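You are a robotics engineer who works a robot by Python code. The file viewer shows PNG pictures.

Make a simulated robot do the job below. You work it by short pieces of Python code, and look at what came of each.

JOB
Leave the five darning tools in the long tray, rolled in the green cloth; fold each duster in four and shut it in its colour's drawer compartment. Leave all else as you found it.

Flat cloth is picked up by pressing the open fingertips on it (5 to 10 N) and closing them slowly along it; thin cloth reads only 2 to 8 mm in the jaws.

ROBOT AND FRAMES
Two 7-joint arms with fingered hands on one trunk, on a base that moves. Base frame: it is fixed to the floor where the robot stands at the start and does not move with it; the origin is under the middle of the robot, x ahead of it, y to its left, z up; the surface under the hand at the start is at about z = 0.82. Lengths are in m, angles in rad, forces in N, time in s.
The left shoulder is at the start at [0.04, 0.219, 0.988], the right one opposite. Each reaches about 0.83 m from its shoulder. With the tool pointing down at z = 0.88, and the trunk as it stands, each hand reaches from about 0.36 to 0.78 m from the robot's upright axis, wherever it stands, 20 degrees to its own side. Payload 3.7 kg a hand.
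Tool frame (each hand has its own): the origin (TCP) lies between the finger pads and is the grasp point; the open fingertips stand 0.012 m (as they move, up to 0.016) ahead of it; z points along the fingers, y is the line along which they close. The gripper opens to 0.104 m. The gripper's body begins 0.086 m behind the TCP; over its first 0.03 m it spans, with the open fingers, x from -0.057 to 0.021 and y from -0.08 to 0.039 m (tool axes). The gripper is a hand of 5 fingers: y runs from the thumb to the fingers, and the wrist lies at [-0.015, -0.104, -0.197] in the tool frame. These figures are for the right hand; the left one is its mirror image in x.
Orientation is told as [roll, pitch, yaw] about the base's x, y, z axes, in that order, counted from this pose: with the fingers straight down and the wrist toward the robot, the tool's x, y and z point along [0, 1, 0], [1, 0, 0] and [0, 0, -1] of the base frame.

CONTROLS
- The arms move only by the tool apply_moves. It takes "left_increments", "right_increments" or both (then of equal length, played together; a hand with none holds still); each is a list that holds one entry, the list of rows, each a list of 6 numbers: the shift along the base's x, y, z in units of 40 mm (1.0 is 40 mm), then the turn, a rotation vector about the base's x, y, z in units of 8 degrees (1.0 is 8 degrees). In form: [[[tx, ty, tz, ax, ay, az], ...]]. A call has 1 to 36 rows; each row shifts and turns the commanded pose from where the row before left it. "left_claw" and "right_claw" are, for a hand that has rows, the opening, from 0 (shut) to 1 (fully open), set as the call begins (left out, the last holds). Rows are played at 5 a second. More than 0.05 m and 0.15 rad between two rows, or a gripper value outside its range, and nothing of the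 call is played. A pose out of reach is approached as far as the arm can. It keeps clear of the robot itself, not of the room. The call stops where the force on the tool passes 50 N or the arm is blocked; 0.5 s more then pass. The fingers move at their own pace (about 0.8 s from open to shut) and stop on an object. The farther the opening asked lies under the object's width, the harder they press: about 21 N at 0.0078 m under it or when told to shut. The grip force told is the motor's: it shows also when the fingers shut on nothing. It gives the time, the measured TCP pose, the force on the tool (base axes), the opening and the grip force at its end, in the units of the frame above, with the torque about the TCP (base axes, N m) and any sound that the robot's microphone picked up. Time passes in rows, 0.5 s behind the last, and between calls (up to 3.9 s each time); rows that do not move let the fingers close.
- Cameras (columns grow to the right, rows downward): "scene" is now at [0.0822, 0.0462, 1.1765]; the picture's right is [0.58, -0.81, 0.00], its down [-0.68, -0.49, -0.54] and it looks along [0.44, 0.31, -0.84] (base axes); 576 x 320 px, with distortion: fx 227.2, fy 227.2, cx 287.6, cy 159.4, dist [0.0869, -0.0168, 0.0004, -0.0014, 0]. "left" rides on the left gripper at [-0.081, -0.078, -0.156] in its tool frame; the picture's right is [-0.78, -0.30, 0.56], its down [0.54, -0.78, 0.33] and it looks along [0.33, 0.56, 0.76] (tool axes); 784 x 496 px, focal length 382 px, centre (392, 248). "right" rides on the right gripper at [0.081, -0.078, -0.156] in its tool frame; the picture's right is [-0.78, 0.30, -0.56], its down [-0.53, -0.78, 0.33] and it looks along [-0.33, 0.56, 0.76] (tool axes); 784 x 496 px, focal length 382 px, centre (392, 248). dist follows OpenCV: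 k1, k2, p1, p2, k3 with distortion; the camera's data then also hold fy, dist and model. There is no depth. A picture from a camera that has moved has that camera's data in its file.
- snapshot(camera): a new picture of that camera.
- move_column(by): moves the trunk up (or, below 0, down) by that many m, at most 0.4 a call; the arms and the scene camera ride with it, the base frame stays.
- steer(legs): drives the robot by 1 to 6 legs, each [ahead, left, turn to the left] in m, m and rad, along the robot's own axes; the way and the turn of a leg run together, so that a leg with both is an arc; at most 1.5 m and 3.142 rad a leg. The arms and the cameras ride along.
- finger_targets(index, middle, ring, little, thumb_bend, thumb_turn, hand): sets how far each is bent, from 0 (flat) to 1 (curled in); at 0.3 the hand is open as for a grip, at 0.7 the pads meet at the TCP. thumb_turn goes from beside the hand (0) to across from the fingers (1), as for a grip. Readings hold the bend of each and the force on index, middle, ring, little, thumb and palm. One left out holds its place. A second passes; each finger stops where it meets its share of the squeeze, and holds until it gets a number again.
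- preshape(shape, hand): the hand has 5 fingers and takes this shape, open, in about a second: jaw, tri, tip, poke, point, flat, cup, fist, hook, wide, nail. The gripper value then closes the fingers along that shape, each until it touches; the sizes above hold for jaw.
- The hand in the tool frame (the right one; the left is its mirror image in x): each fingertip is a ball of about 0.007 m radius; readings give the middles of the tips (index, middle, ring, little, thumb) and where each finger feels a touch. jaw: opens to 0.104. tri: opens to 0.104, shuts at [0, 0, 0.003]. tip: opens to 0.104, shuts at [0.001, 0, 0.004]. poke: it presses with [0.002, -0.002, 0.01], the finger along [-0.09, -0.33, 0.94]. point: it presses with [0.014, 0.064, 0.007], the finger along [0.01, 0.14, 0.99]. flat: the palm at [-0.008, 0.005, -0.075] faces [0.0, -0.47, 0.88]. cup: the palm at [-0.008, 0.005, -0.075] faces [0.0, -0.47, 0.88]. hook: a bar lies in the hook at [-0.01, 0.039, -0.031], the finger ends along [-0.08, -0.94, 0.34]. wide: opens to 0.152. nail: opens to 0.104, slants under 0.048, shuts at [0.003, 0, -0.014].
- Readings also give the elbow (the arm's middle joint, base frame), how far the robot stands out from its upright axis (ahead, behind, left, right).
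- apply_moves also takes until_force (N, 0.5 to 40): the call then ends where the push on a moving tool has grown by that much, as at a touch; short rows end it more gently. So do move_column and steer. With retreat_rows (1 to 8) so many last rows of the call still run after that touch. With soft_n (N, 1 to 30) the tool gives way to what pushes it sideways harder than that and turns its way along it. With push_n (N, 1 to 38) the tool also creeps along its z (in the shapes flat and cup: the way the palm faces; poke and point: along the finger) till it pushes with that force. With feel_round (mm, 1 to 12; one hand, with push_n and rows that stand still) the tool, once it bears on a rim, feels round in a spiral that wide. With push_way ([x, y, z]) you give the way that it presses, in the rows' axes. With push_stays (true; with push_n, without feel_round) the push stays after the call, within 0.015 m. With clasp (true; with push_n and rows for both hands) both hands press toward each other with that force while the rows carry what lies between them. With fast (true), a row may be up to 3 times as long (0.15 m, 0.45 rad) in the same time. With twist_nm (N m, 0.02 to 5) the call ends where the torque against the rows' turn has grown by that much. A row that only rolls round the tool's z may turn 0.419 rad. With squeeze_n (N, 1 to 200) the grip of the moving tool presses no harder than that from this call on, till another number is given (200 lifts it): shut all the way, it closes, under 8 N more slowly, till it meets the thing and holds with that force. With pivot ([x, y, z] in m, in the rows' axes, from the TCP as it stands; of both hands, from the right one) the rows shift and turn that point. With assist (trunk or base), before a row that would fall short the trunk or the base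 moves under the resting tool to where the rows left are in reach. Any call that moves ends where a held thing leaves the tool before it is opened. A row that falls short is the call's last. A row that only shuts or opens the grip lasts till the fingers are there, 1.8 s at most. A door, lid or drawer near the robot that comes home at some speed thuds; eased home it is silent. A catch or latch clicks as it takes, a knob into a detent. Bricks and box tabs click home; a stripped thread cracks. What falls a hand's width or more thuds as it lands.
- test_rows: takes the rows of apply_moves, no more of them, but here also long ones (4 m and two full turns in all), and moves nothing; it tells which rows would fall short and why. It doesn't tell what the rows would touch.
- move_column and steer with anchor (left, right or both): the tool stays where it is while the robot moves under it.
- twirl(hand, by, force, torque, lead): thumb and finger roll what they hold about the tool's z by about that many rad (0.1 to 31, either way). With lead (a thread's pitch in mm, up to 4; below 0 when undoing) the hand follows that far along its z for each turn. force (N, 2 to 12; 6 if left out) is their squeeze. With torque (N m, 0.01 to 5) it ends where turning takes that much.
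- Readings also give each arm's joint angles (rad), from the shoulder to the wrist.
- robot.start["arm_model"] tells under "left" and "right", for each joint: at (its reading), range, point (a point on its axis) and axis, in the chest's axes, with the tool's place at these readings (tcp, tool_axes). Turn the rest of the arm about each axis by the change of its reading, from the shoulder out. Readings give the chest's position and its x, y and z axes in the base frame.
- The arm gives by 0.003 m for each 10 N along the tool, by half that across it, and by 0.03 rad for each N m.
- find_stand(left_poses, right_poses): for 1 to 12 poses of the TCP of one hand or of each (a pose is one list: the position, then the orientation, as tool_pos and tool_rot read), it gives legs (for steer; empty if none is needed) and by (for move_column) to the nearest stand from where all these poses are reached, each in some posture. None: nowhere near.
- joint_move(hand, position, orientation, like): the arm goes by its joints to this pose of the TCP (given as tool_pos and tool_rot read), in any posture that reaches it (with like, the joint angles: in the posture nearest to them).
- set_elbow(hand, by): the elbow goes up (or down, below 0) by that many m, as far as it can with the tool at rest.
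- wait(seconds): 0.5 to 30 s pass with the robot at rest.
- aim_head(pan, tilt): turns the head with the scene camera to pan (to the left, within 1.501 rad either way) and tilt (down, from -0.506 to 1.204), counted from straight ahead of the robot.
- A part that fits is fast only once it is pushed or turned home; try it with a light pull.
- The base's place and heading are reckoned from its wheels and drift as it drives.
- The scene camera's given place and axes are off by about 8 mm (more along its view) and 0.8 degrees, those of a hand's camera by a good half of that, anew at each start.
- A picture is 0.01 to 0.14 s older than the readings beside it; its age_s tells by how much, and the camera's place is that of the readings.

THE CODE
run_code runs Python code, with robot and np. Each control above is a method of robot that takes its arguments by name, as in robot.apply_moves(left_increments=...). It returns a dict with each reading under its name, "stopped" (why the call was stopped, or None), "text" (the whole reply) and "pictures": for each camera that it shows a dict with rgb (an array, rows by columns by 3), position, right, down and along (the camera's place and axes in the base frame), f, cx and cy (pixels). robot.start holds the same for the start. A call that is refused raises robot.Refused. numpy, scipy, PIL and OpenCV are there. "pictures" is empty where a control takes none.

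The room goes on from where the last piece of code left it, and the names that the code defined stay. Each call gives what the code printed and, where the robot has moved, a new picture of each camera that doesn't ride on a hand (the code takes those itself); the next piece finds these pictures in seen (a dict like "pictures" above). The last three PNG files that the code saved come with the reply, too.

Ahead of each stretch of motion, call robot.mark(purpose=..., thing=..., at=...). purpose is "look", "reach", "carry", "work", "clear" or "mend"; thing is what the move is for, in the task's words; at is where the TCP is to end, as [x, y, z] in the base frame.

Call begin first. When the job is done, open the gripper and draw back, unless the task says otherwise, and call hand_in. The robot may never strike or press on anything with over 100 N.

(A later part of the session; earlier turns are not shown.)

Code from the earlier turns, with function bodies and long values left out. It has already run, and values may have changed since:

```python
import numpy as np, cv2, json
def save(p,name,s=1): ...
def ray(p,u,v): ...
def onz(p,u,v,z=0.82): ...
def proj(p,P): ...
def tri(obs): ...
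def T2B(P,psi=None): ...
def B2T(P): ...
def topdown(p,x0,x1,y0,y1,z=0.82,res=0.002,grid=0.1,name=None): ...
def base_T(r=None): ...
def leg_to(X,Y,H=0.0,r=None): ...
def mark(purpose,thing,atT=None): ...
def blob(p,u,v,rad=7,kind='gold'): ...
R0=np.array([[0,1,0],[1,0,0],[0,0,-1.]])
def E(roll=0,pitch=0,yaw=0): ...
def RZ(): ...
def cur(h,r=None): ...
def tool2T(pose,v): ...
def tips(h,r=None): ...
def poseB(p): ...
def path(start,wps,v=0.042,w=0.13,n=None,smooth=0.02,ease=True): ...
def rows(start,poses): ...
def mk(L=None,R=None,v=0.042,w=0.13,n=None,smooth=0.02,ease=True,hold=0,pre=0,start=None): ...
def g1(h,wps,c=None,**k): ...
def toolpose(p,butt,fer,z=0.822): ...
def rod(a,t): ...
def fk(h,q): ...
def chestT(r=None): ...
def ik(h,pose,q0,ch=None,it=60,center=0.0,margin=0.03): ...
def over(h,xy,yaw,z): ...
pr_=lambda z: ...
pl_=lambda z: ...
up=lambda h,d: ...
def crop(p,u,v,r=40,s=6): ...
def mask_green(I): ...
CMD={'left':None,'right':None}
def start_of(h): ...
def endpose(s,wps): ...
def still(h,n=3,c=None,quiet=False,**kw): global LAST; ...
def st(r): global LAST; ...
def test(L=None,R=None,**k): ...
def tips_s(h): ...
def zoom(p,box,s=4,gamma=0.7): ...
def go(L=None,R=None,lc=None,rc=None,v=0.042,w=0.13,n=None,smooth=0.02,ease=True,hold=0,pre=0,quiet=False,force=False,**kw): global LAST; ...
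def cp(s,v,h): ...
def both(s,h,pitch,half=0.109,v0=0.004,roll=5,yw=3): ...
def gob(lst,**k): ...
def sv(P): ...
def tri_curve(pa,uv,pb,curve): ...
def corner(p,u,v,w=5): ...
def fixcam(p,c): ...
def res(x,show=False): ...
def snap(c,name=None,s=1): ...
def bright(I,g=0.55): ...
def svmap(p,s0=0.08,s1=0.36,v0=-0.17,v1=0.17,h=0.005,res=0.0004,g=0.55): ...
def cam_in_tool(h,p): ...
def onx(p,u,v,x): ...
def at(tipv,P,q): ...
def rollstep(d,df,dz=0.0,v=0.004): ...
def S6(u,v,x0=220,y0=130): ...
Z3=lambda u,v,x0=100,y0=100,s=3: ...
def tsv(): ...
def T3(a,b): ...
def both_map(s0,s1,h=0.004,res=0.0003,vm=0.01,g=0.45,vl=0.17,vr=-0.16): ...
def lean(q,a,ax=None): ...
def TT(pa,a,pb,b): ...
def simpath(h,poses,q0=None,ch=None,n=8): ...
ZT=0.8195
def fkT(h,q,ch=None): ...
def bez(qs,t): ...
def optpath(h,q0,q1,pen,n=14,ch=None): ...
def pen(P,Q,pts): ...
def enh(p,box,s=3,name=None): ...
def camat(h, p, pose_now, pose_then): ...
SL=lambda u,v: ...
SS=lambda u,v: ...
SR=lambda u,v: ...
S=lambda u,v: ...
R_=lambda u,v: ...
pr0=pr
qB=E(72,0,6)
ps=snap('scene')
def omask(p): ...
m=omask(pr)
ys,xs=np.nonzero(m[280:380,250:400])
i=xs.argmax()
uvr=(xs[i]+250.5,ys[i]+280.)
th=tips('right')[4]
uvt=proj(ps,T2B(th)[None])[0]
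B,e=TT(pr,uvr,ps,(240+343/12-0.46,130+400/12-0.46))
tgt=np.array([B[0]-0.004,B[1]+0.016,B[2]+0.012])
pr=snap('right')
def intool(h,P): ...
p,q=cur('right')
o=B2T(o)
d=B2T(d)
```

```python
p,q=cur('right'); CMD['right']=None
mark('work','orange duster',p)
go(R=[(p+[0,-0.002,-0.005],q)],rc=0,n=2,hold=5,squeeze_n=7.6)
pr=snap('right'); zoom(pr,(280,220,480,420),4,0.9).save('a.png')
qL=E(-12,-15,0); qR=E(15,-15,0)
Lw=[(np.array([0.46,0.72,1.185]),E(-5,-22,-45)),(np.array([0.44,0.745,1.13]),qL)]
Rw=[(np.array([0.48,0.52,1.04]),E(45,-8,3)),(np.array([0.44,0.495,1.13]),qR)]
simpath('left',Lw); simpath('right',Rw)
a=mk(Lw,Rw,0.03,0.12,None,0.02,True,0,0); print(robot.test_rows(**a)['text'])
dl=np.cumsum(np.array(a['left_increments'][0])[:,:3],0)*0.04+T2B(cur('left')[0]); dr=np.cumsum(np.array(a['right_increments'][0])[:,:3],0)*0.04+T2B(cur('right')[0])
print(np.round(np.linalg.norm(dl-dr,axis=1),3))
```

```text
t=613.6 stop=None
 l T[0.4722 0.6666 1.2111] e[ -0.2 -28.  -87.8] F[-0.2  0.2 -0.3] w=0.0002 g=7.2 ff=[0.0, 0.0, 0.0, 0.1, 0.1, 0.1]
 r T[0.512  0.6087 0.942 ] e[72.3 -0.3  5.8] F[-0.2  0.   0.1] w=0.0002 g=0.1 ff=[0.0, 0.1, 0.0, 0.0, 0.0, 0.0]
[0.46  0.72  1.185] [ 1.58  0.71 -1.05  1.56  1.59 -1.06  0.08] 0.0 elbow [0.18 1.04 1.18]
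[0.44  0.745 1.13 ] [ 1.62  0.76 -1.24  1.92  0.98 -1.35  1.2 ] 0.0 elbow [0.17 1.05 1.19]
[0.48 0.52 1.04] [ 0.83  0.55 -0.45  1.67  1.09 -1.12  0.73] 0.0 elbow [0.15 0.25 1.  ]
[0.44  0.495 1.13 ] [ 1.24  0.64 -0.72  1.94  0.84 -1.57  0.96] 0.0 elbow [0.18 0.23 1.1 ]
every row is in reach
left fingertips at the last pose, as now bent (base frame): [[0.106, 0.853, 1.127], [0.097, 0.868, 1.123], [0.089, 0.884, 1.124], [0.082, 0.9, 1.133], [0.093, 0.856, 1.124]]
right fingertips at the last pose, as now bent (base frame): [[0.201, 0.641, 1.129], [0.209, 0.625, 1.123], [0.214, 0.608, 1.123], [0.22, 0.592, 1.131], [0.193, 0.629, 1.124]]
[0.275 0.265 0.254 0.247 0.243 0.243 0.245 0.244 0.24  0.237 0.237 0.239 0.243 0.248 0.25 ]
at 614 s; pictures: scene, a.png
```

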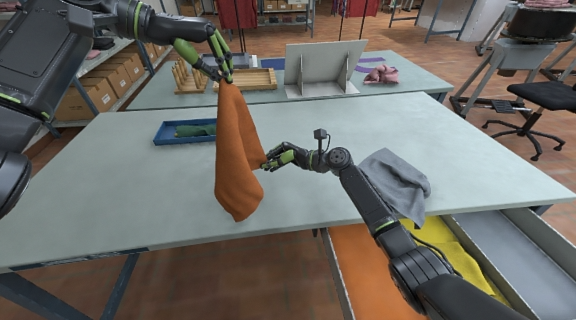

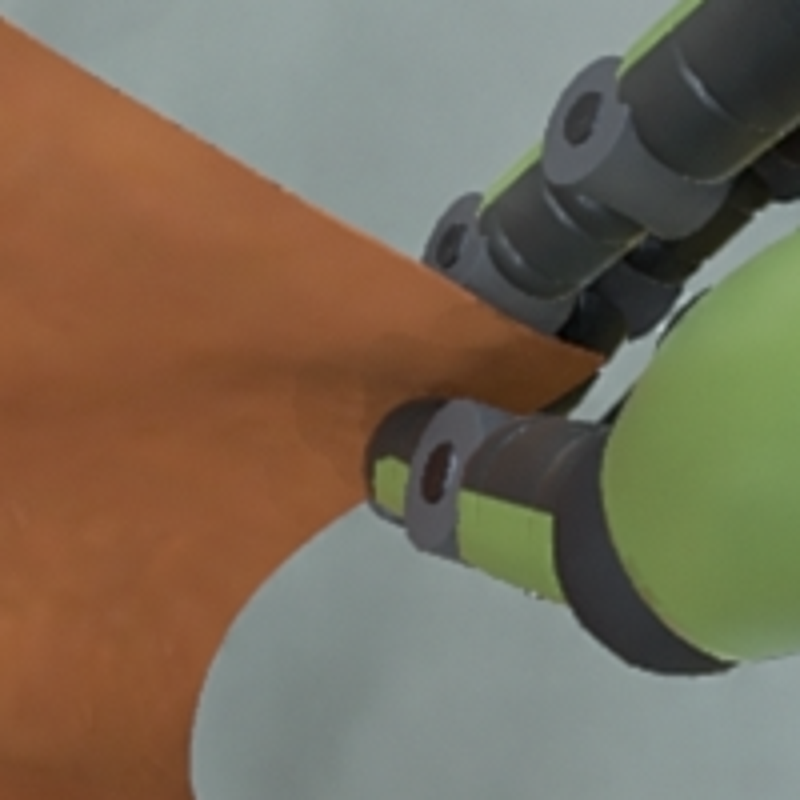

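```python
Lw[-1]=(np.array([0.44,0.75,1.13]),qL); Rw[-1]=(np.array([0.44,0.49,1.13]),qR)
mark('work','orange duster',Rw[-1][0])
go(L=Lw,R=Rw,lc=0,rc=0,v=0.028,w=0.11,pre=2,hold=2,squeeze_n=7.6)
pl=snap('left','l.png'); pr=snap('right','r.png'); ps=snap('scene'); zoom(ps,(170,60,370,240),5,0.8).save('a.png')
```

```text
t=618.6 stop=None
 l T[0.4419 0.7521 1.13  ] e[-11.9 -15.   -0.1] F[0.2 0.2 0.3] w=0.0002 g=7.7 ff=[0.1, 0.1, 0.1, 0.0, 0.1, 0.1]
 r T[0.4407 0.4915 1.1296] e[ 14.7 -14.7  -0.1] F[-0.2 -0.3 -0.2] w=0.0002 g=7.7 ff=[0.0, 0.0, 0.0, 0.0, 0.1, 0.0]
at 620 s; pictures: scene, l.png, r.png, a.png
```

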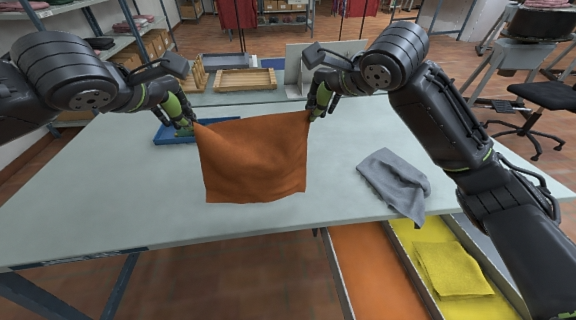

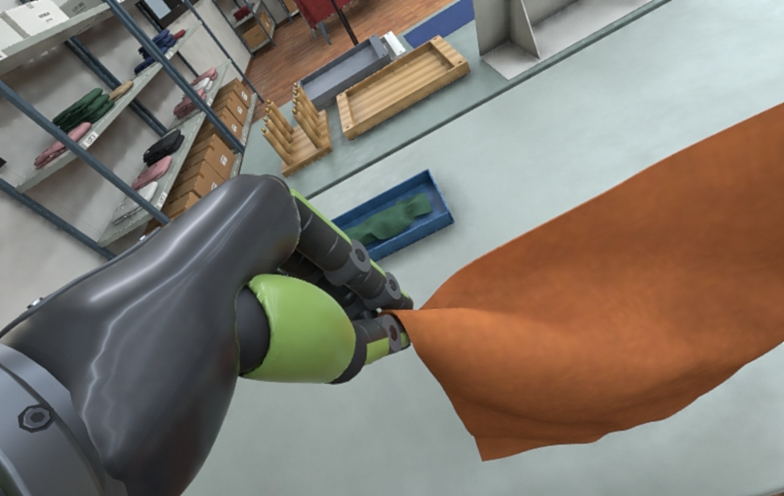

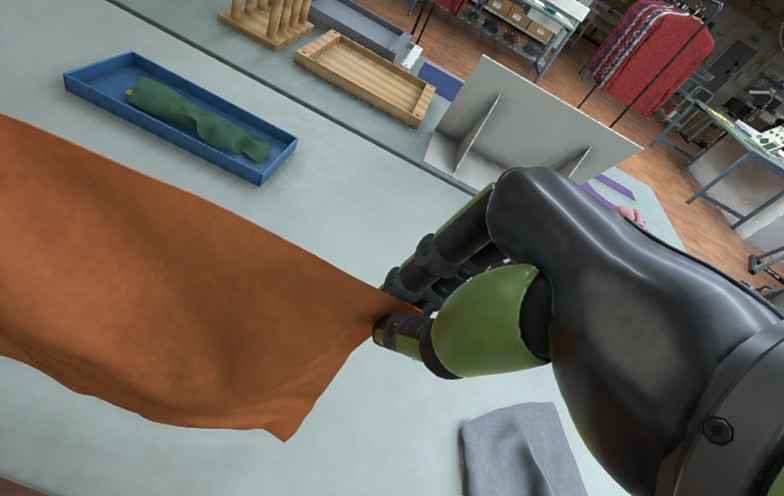

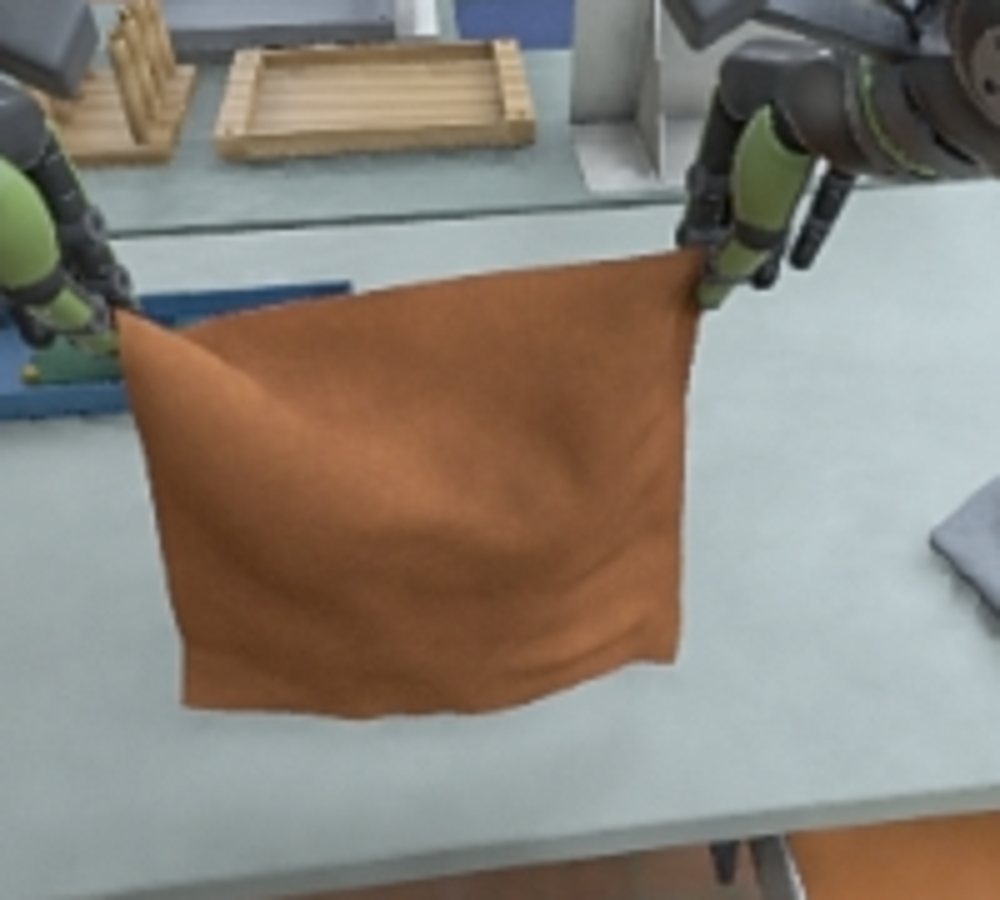

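```python
S=lambda u,v:(170+u/5-0.4,60+v/5-0.4)
print('D',TT(pl,(483,461),ps,S(183,706)),'C',TT(pr,(286,442),ps,S(675,661)))
go(L=[(np.array([0.44,0.762,1.13]),E(-20,-12,0))],R=[(np.array([0.44,0.479,1.13]),E(15,-12,0))],v=0.006,hold=2,until_force=2.0)
pl=snap('left','l.png'); pr=snap('right','r.png'); ps=snap('scene'); zoom(ps,(170,60,370,240),5,0.8).save('a.png')
```

```text
D (array([0.4477, 0.7784, 0.8758]), np.float64(0.0008)) C (array([0.4605, 0.4927, 0.85  ]), np.float64(0.0003))
t=621.2 stop=None
 l T[0.4419 0.7636 1.1308] e[-20.2 -11.7  -0.1] F[-0.3 -2.2  0.2] w=0.0002 g=7.7 ff=[0.0, 0.0, 0.0, 0.0, 0.0, 0.1]
 r T[0.4415 0.4798 1.1303] e[ 14.7 -11.6  -0.1] F[ 0.3  1.9 -0.8] w=0.0002 g=7.5 ff=[0.0, 0.1, 0.0, 0.1, 0.1, 0.0]
at 622 s; pictures: scene, l.png, r.png, a.png
```

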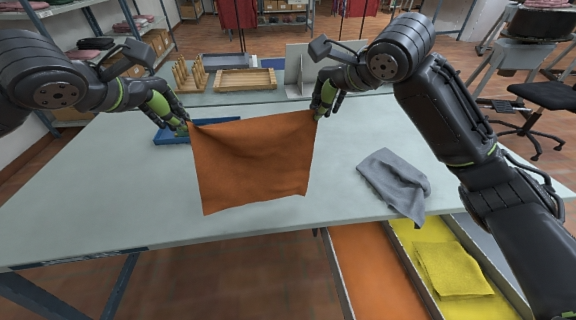

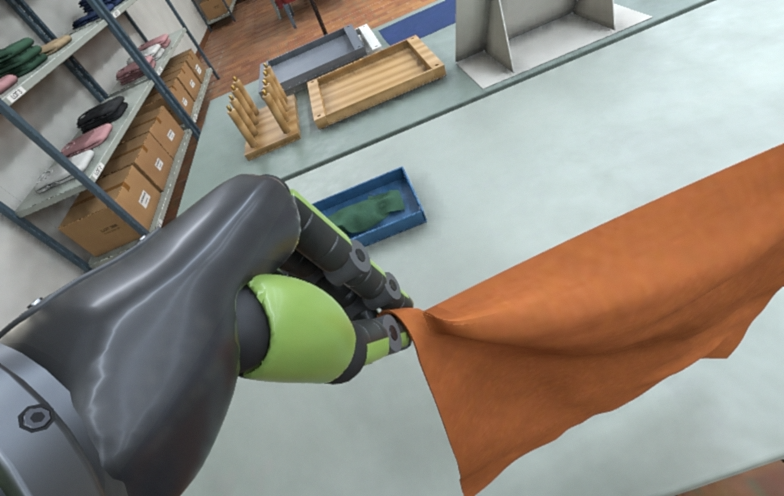

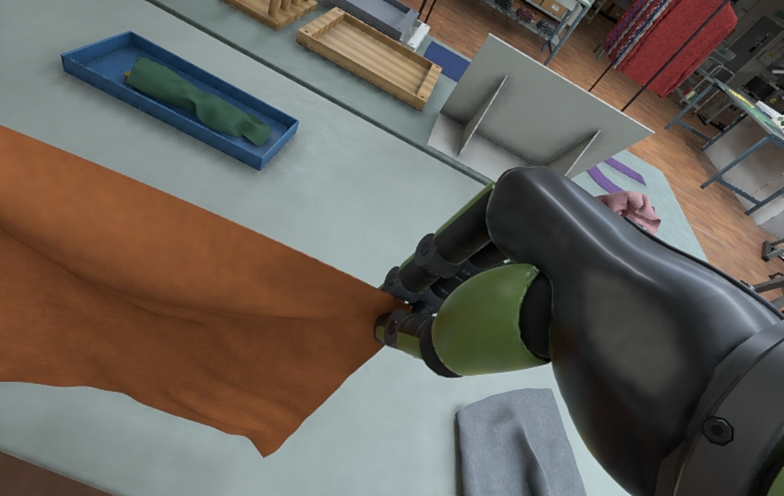

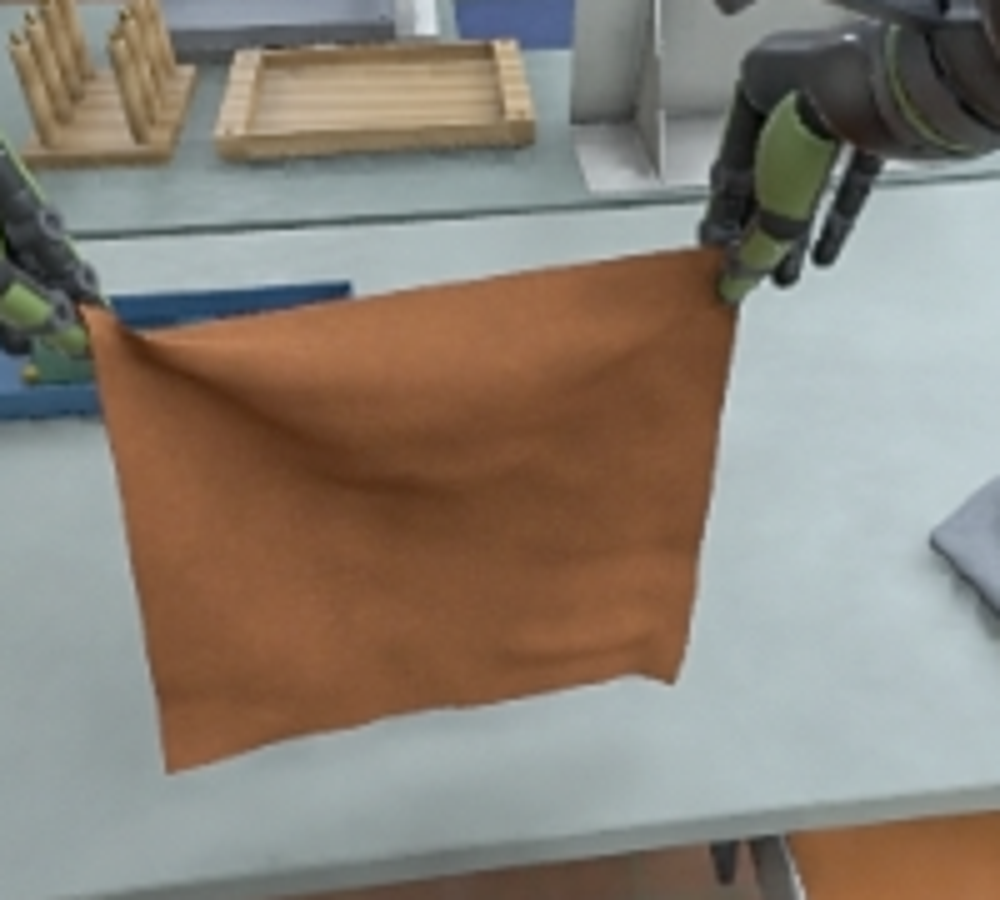

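```python
YL,YR=0.7605,0.4825
def pair(prof,yl=None,yr=None,dx=0.0):
    yl=YL if yl is None else yl; yr=YR if yr is None else yr
    return [(np.array([x+dx/2,yl,ZT+h]),E(-ro,p,0)) for x,h,p,ro in prof],[(np.array([x-dx/2,yr,ZT+h]),E(ro,p,0)) for x,h,p,ro in prof]
prof=[(0.37,0.305,-5,15),(0.335,0.285,0,15),(0.335,0.25,0,15),(0.40,0.225,0,15),(0.48,0.20,0,15),(0.545,0.175,-3,15)]
Lw,Rw=pair(prof); simpath('left',Lw); simpath('right',Rw)
print(robot.test_rows(**mk(Lw,Rw,0.022,0.12,None,0.02,True,0,0))['text'])
```

```text
[0.37  0.76  1.124] [ 1.73  0.89 -1.29  2.06  1.26 -1.38  1.27] 0.0 elbow [0.14 1.08 1.21]
[0.335 0.76  1.104] [ 1.77  0.93 -1.35  2.15  1.34 -1.39  1.33] 0.0 elbow [0.13 1.09 1.21]
[0.335 0.76  1.07 ] [ 1.73  0.96 -1.43  2.19  1.25 -1.32  1.37] 0.0 elbow [0.12 1.09 1.2 ]
[0.4   0.76  1.044] [ 1.66  0.87 -1.47  1.96  1.2  -1.21  1.25] 0.0 elbow [0.15 1.08 1.19]
[0.48 0.76 1.02] [ 1.58  0.72 -1.47  1.62  1.19 -1.1   1.06] 0.0 elbow [0.18 1.04 1.17]
[0.545 0.76  0.994] [ 1.51  0.59 -1.45  1.34  1.16 -0.98  0.91] 0.0 elbow [0.2  1.01 1.16]
[0.37  0.482 1.124] [ 1.39  0.8  -0.85  2.06  1.14 -1.63  1.14] 0.0 elbow [0.16 0.19 1.14]
[0.335 0.482 1.104] [ 1.54  0.92 -1.07  2.15  1.28 -1.54  1.26] 0.0 elbow [0.14 0.17 1.17]
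[0.335 0.482 1.07 ] [ 1.56  0.97 -1.23  2.19  1.23 -1.41  1.31] 0.0 elbow [0.12 0.16 1.17]
[0.4   0.482 1.044] [ 1.54  0.89 -1.32  1.96  1.17 -1.28  1.19] 0.0 elbow [0.14 0.17 1.17]
[0.48  0.482 1.02 ] [ 1.51  0.74 -1.36  1.63  1.16 -1.15  1.01] 0.0 elbow [0.18 0.21 1.16]
[0.545 0.482 0.994] [ 1.46  0.61 -1.36  1.34  1.13 -1.02  0.87] 0.0 elbow [0.2  0.24 1.14]
every row is in reach
left fingertips at the last pose, as now bent (base frame): [[0.196, 0.91, 0.991], [0.185, 0.924, 0.987], [0.179, 0.94, 0.987], [0.173, 0.957, 0.995], [0.183, 0.912, 0.99]]
right fingertips at the last pose, as now bent (base frame): [[0.301, 0.671, 0.993], [0.307, 0.654, 0.987], [0.313, 0.637, 0.987], [0.32, 0.622, 0.995], [0.294, 0.659, 0.99]]
at 624 s; pictures: scene
```

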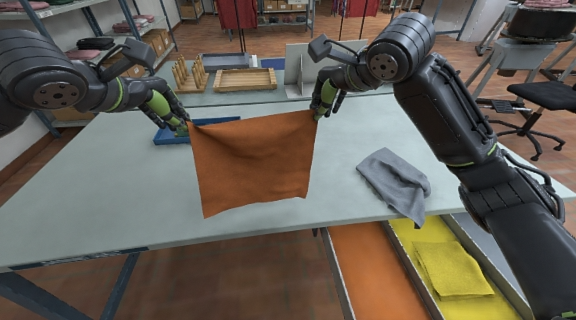

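```python
prof=[(0.37,0.308,-5,15),(0.315,0.30,0,15),(0.318,0.255,0,15)]
Lw,Rw=pair(prof)
mark('work','orange duster',[0.405,YR,0.845])
go(L=Lw,R=Rw,v=0.022,hold=1,quiet=True)
ps=snap('scene'); zoom(ps,(140,90,380,290),4,0.8).save('b.png')
m=omask(ps); 
for u0,u1 in[(175,215),(235,265),(290,312)]:
    ys,xs=np.nonzero(m[150:262,u0:u1]); print(ys.max()+150, np.round(B2T(onz(ps,xs[ys.argmax()]+u0,ys.max()+150,0.80)),3))
```

```text
261 [0.319 0.797 0.8  ]
261 [0.303 0.705 0.8  ]
259 [0.284 0.547 0.8  ]
at 627 s; pictures: scene, b.png
```

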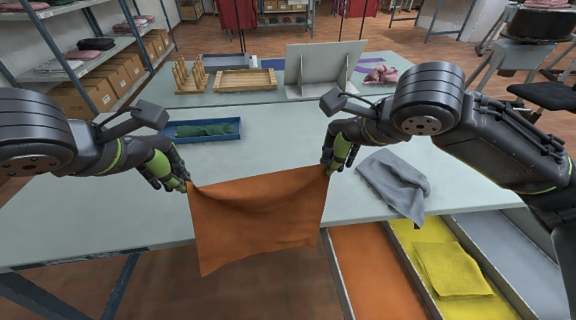

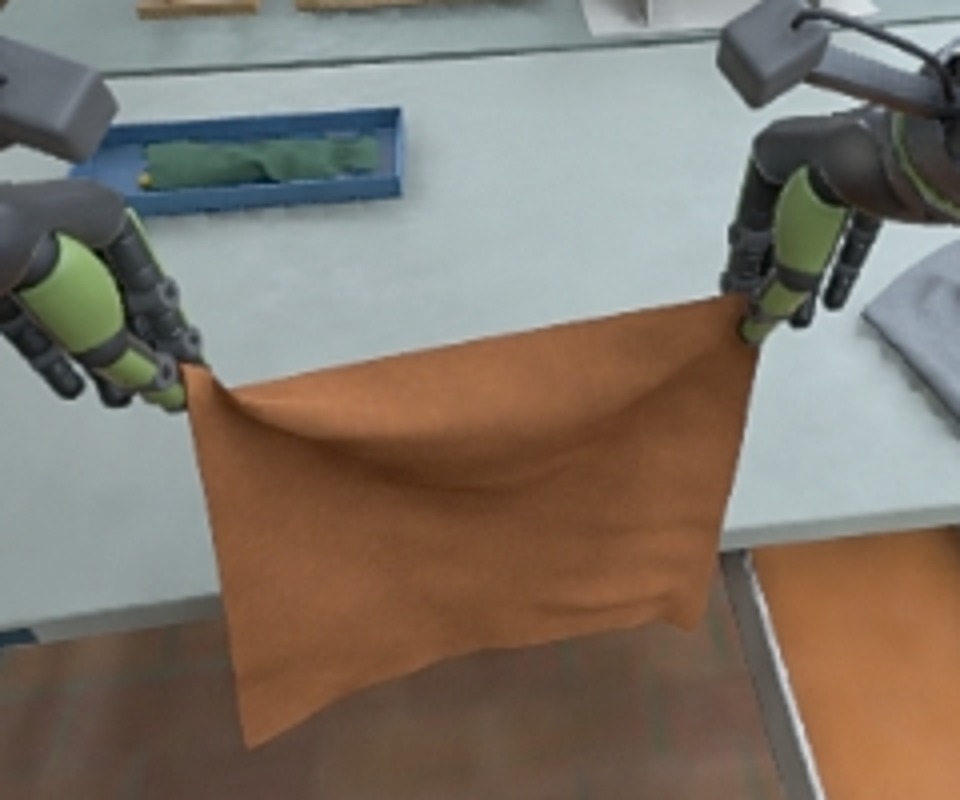

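```python
prof=[(0.385,0.225,0,15),(0.48,0.195,0,15),(0.54,0.165,-3,15)]
Lw,Rw=pair(prof)
go(L=Lw,R=Rw,v=0.022,hold=1)
pl=snap('left','l.png'); pr=snap('right','r.png'); ps=snap('scene')
topdown(ps,0.3,0.7,0.4,0.85,0.821,0.0006,0.05,'a.png')
```

```text
t=630.7 stop=None
 l T[0.5412 0.7615 0.9859] e[-15.1  -2.9   0.2] F[-1.1 -0.4  0. ] w=0.0002 g=8.0 ff=[0.0, 0.0, 0.0, 0.0, 0.1, 0.0]
 r T[0.5405 0.4834 0.9863] e[15.  -2.8  0.1] F[ 1.4 -0.2 -0.5] w=0.0002 g=7.3 ff=[0.0, 0.1, 0.0, 0.0, 0.1, 0.0]
at 631 s; pictures: scene, l.png, r.png, a.png
```

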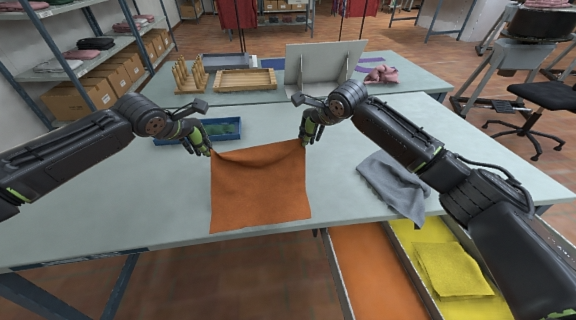

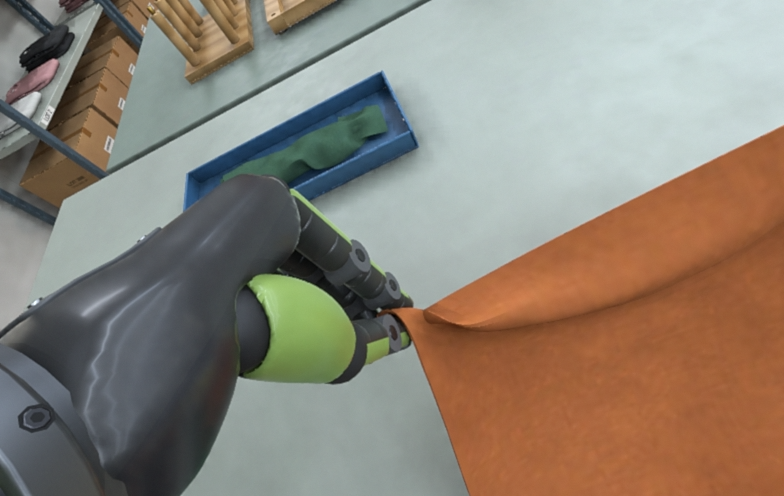

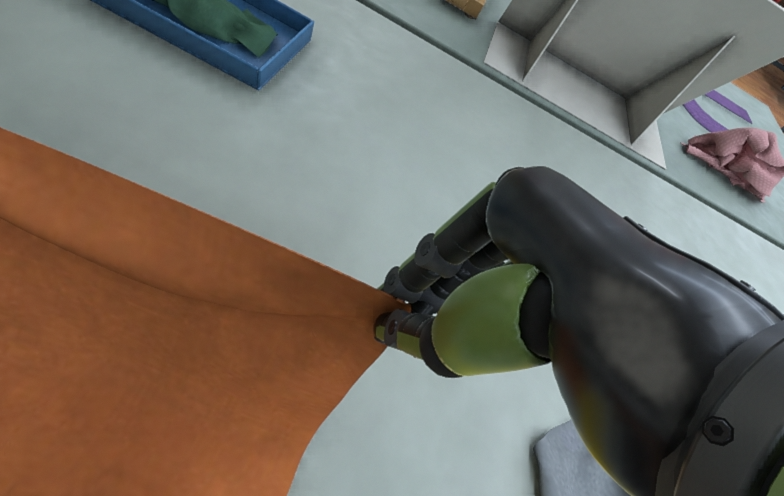

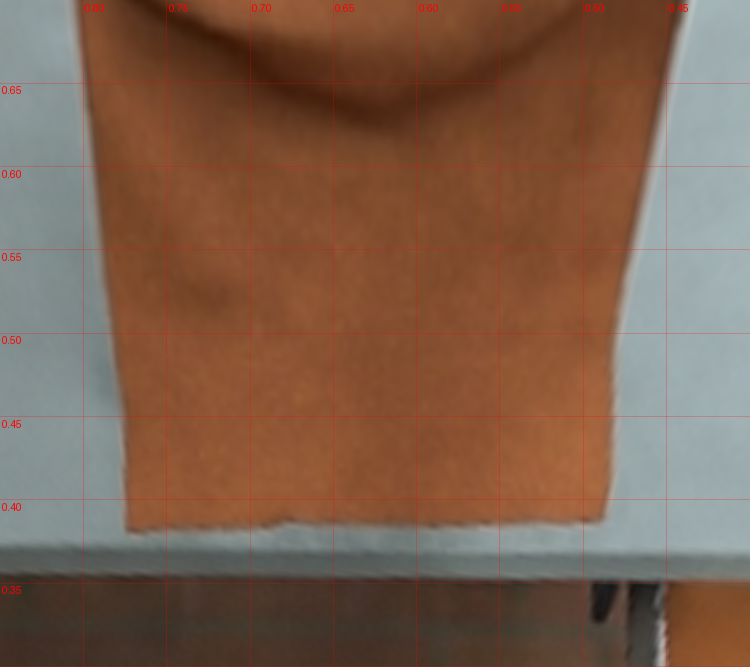

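```python
zoom(pl,(360,260,520,380),6,0.9).save('a.png'); zoom(ps,(195,130,245,175),18,0.8).save('b.png'); zoom(pr,(300,250,460,380),6,0.9).save('c.png')
```

```text
at 631 s; pictures: a.png, b.png, c.png
```

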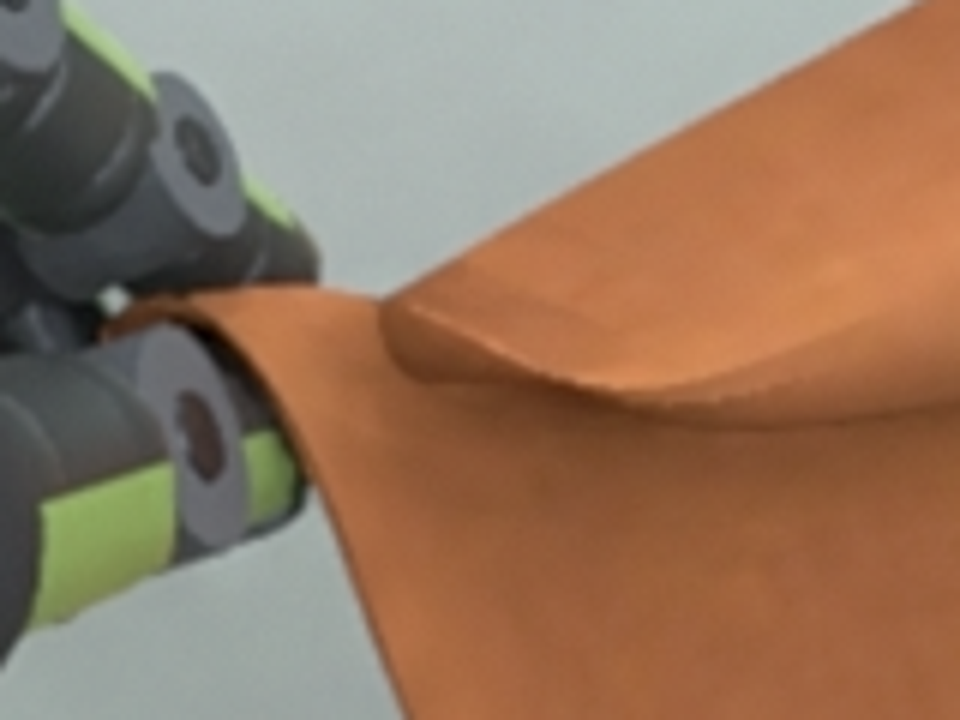

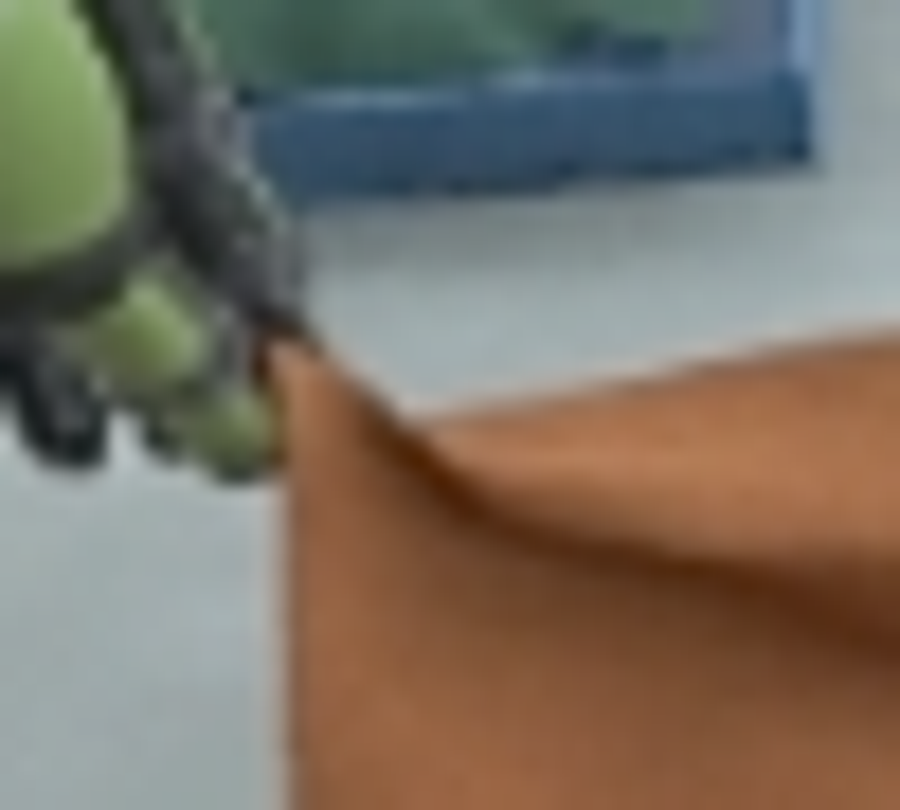

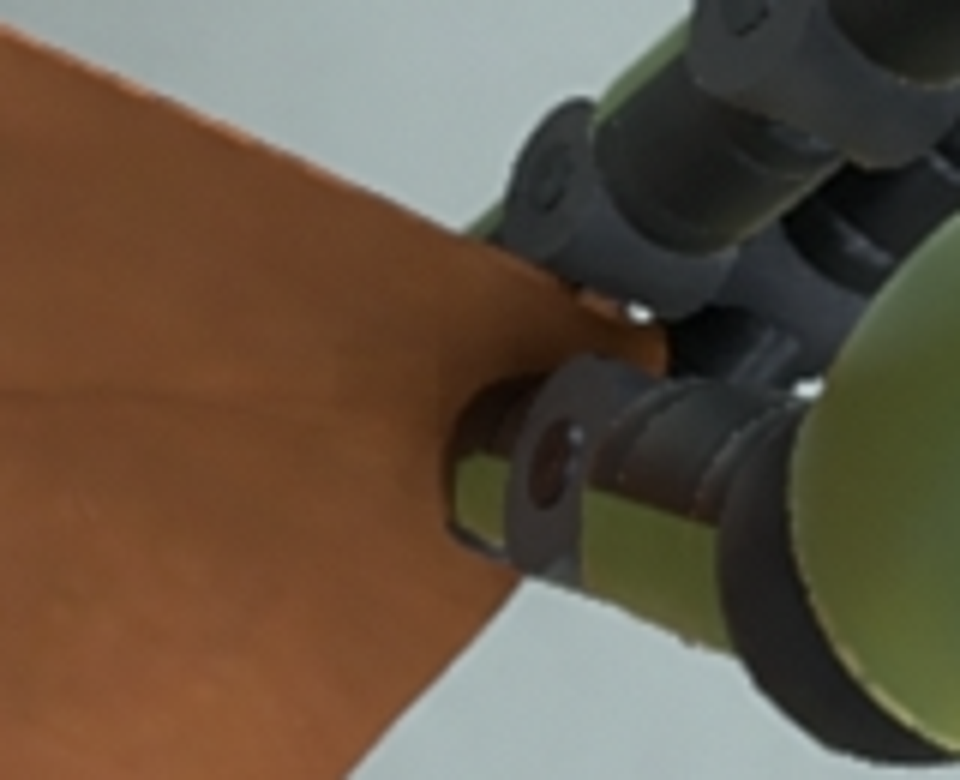

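```python
Lw=[(np.array([0.505,0.763,ZT+0.138]),E(-8,-5,-30)),(np.array([0.458,0.767,ZT+0.098]),E(0,-10,-65)),(np.array([0.415,0.769,ZT+0.06]),E(0,-12,-88))]
Rw=[(np.array([0.505,0.483,ZT+0.138]),E(15,-14,0)),(np.array([0.458,0.484,ZT+0.098]),E(14,-26,0)),(np.array([0.415,0.485,ZT+0.06]),E(12,-36,0))]
simpath('left',Lw)
go(L=Lw,R=Rw,v=0.02,w=0.12,hold=1)
pl=snap('left','l.png'); pr=snap('right','r.png'); ps=snap('scene'); zoom(ps,(170,140,350,260),5,0.8).save('a.png')
```

```text
[0.505 0.763 0.958] [ 1.37  0.68 -1.34  1.39  1.4  -0.9   0.21] 0.0 elbow [0.18 1.03 1.12]
[0.458 0.767 0.918] [ 1.19  0.73 -1.2   1.39  1.76 -0.94 -0.69] 0.0 elbow [0.16 1.05 1.08]
[0.415 0.769 0.88 ] [ 1.06  0.68 -1.08  1.27  1.93 -1.2  -1.19] 0.0 elbow [0.16 1.03 1.05]
t=635.0 stop=None
 l T[0.4154 0.7677 0.8795] e[  0.  -12.5 -88. ] F[ 0.4 -4.1 -0.1] w=0.0002 g=7.8 ff=[0.1, 0.0, 0.1, 0.0, 0.1, 0.0]
 r T[0.4132 0.4876 0.8804] e[ 11.8 -35.8   0.2] F[0.1 4.2 0.1] w=0.0002 g=7.7 ff=[0.0, 0.0, 0.0, 0.0, 0.0, 0.1]
at 635 s; pictures: scene, l.png, r.png, a.png
```

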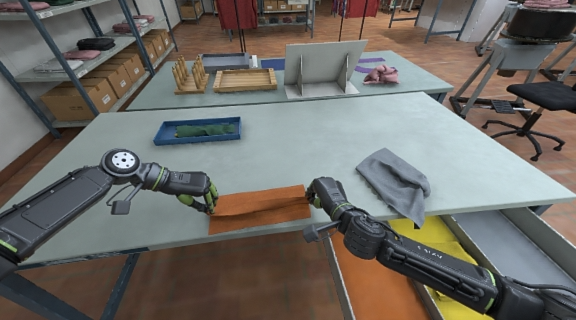

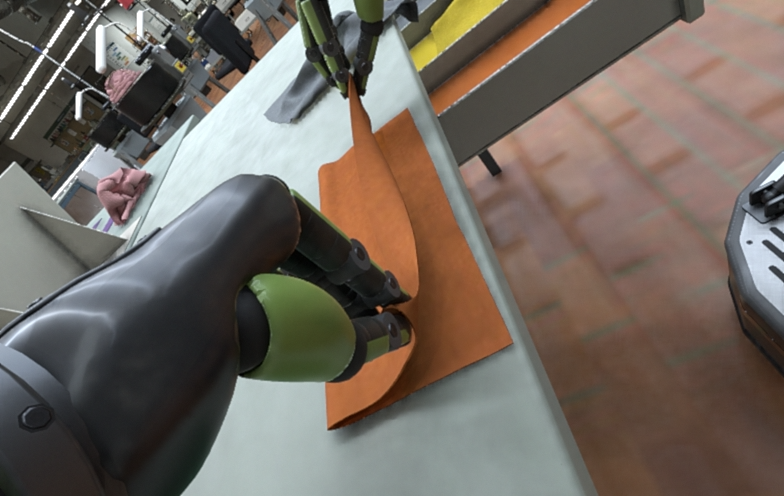

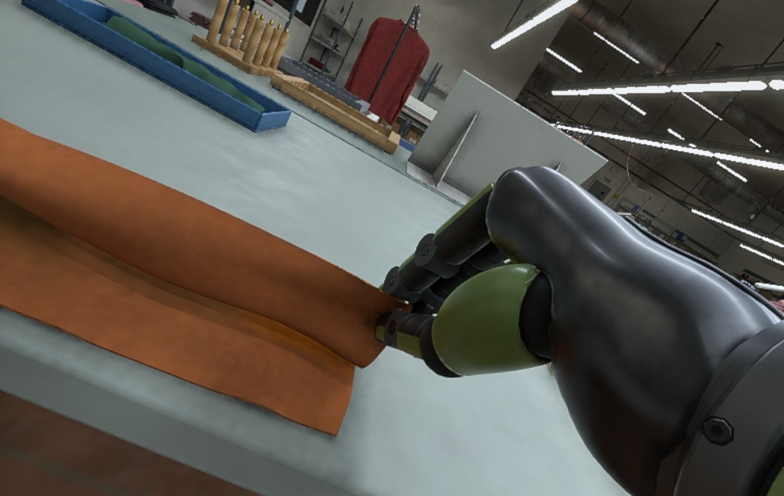

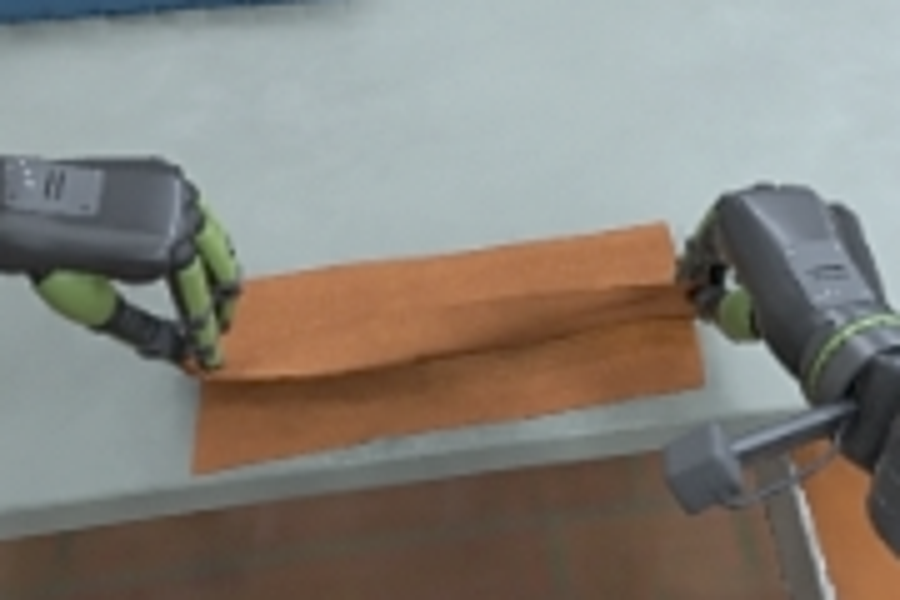

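```python
zoom(pl,(300,60,530,450),3,0.8).save('a.png'); zoom(pr,(0,100,440,450),2,0.7).save('b.png')
S=lambda u,v:(170+u/5-0.4,140+v/5-0.4)
print('hem L',np.round(B2T(onz(pl,513,344,0.821)),4),'hem R',np.round(B2T(onz(pr,336,435,0.821)),4),TT(pl,(409,109),pr,(336,435)))
print('fold L',np.round(B2T(onz(pl,328,430,0.823)),4),'fold R',TT(pl,(320,167),ps,S(667,223)))
print(np.round(tips('left'),3))
```

```text
hem L [0.3774 0.7795 0.821 ] hem R [0.386 0.486 0.821] (array([0.3867, 0.4858, 0.8179]), np.float64(0.0017))
fold L [0.5113 0.7801 0.823 ] fold R (array([0.5081, 0.4864, 0.8315]), np.float64(0.0025))
[[0.409 0.761 0.875]
 [0.426 0.767 0.875]
 [0.443 0.768 0.879]
 [0.459 0.769 0.891]
 [0.415 0.773 0.875]]
at 635 s; pictures: a.png, b.png
```

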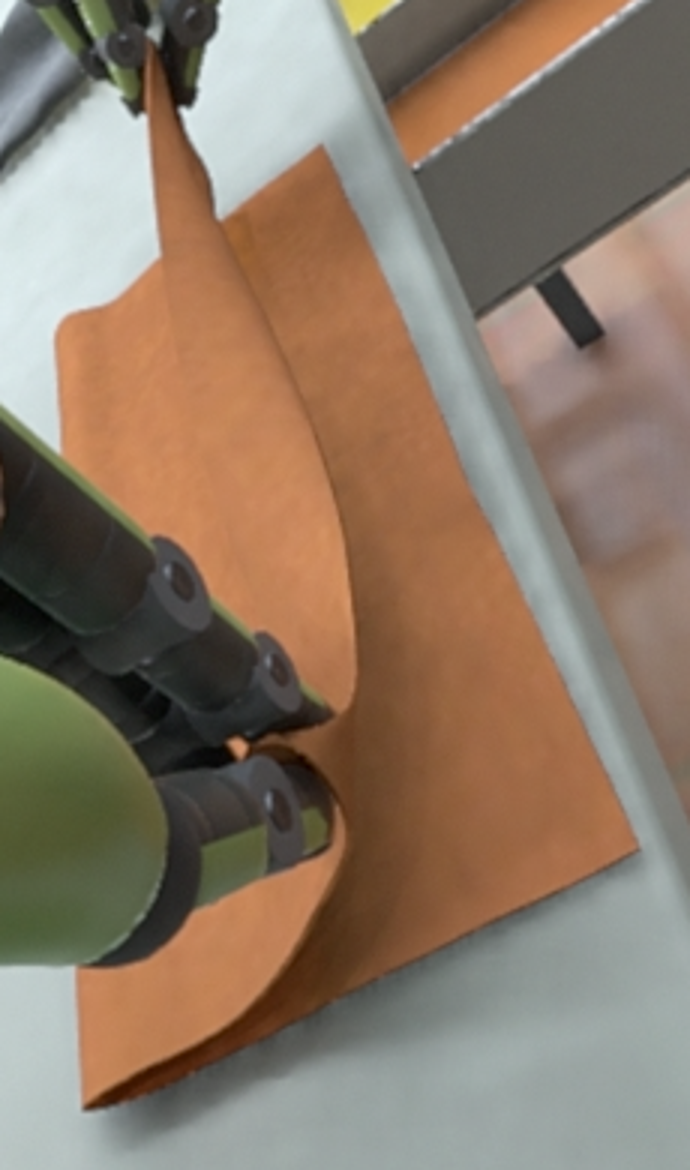

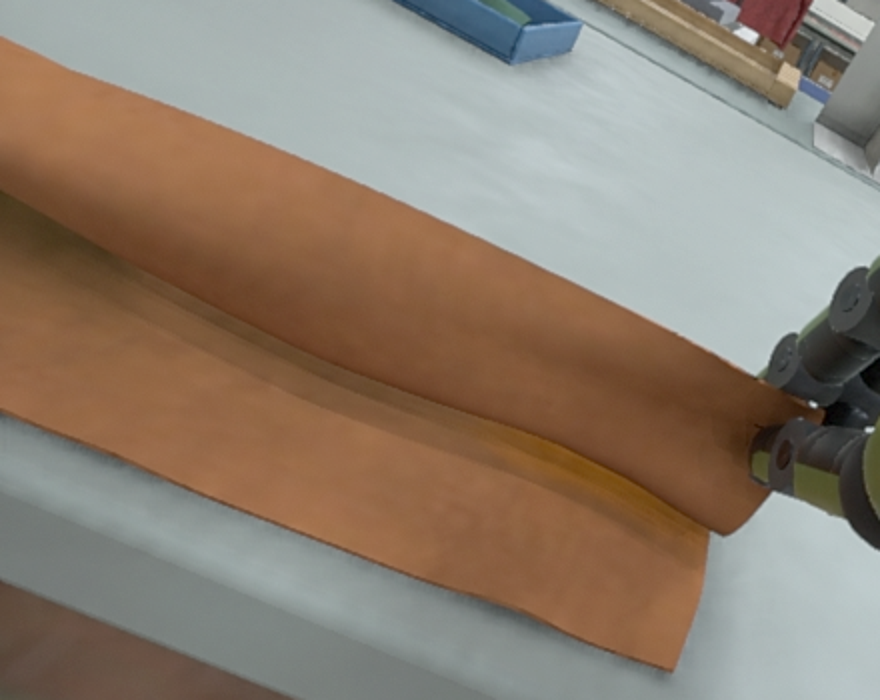

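```python
CMD['left']=CMD['right']=None
go(L=[(np.array([0.395,0.764,ZT+0.055]),E(0,-12,-92)),(np.array([0.368,0.764,ZT+0.036]),E(0,-12,-98))],R=[(np.array([0.395,0.492,ZT+0.055]),E(12,-42,0)),(np.array([0.368,0.492,ZT+0.032]),E(12,-52,0))],v=0.012,hold=1)
pl=snap('left'); pr=snap('right'); ps=snap('scene'); zoom(ps,(170,150,350,270),5,0.8).save('c.png')
zoom(pl,(280,20,530,450),2,0.8).save('a.png'); zoom(pr,(0,60,440,450),2,0.7).save('b.png')
```

```text
t=637.0 stop=None
 l T[0.3704 0.7658 0.8554] e[  0.1 -11.7 -97.7] F[-0.9 -1.3  0.1] w=0.0002 g=7.2 ff=[0.0, 0.0, 0.0, 0.0, 0.1, 0.0]
 r T[0.3689 0.4888 0.8515] e[ 12.  -52.   -0.2] F[-0.6  2.3  0.1] w=0.0002 g=8.3 ff=[0.0, 0.0, 0.0, 0.0, 0.0, 0.0]
at 637 s; pictures: scene, c.png, a.png, b.png
```

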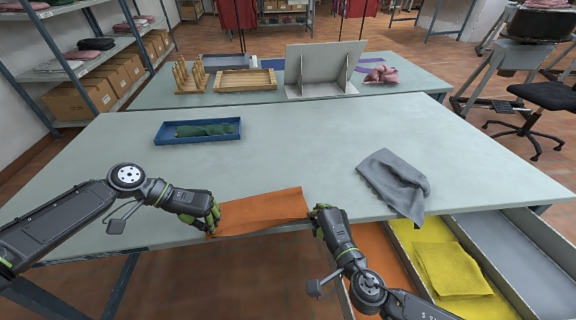

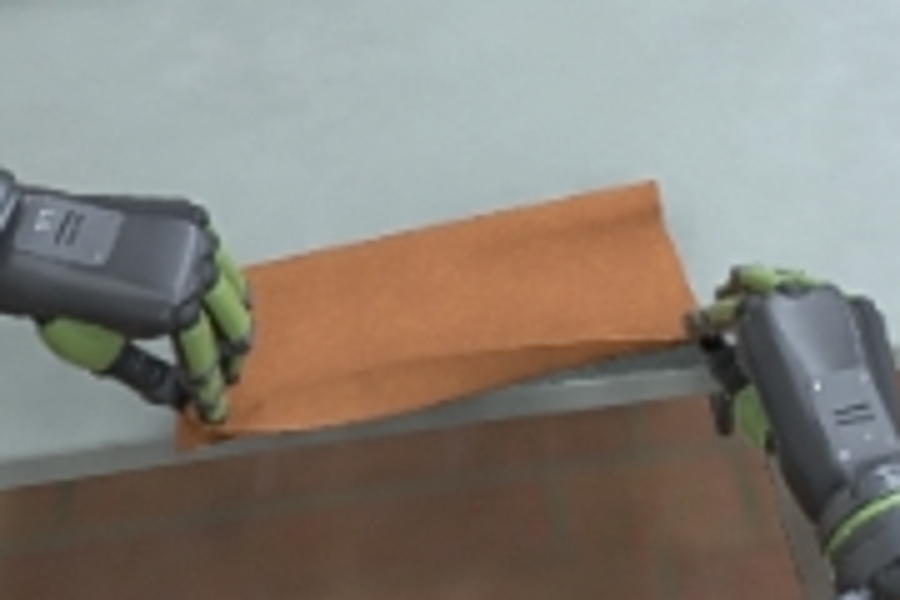

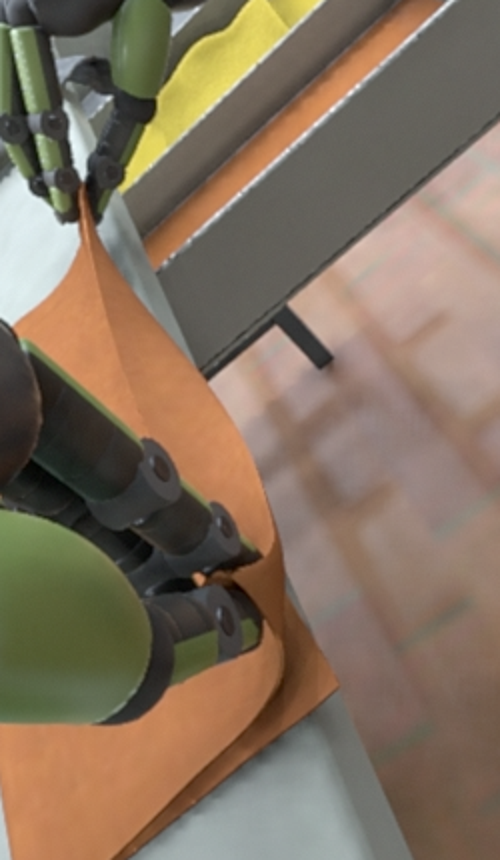

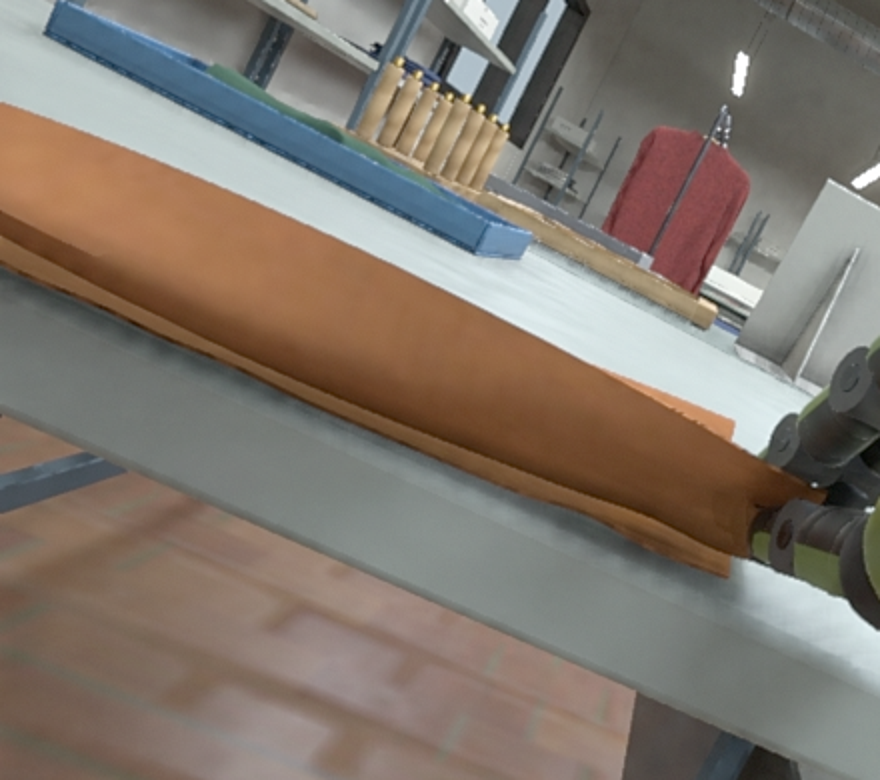

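```python
p,q=cur('left'); CMD['left']=None
mark('clear','orange duster',p+[0,0.02,0.08])
go(L=[(p+[0.0,0.008,0.03],q),(p+[0.01,0.03,0.085],E(0,-15,-90))],lc=0.25,pre=2,v=0.018,hold=2)
pl=snap('left','l.png'); pr=snap('right','r.png'); ps=snap('scene'); zoom(ps,(170,150,350,270),5,0.8).save('c.png')
```

```text
t=640.2 stop=None
 l T[0.3764 0.7967 0.9397] e[ -0.3 -14.7 -90.4] F[ 0.2 -0.4 -0. ] w=0.0254 g=0.0 ff=[0.0, 0.0, 0.1, 0.0, 0.0, 0.0]
 r T[0.3691 0.4885 0.8515] e[ 12.  -52.   -0.1] F[ 0.1 -0.1  0.1] w=0.0002 g=7.6 ff=[0.0, 0.0, 0.0, 0.1, 0.0, 0.0]
at 640 s; pictures: scene, l.png, r.png, c.png
```

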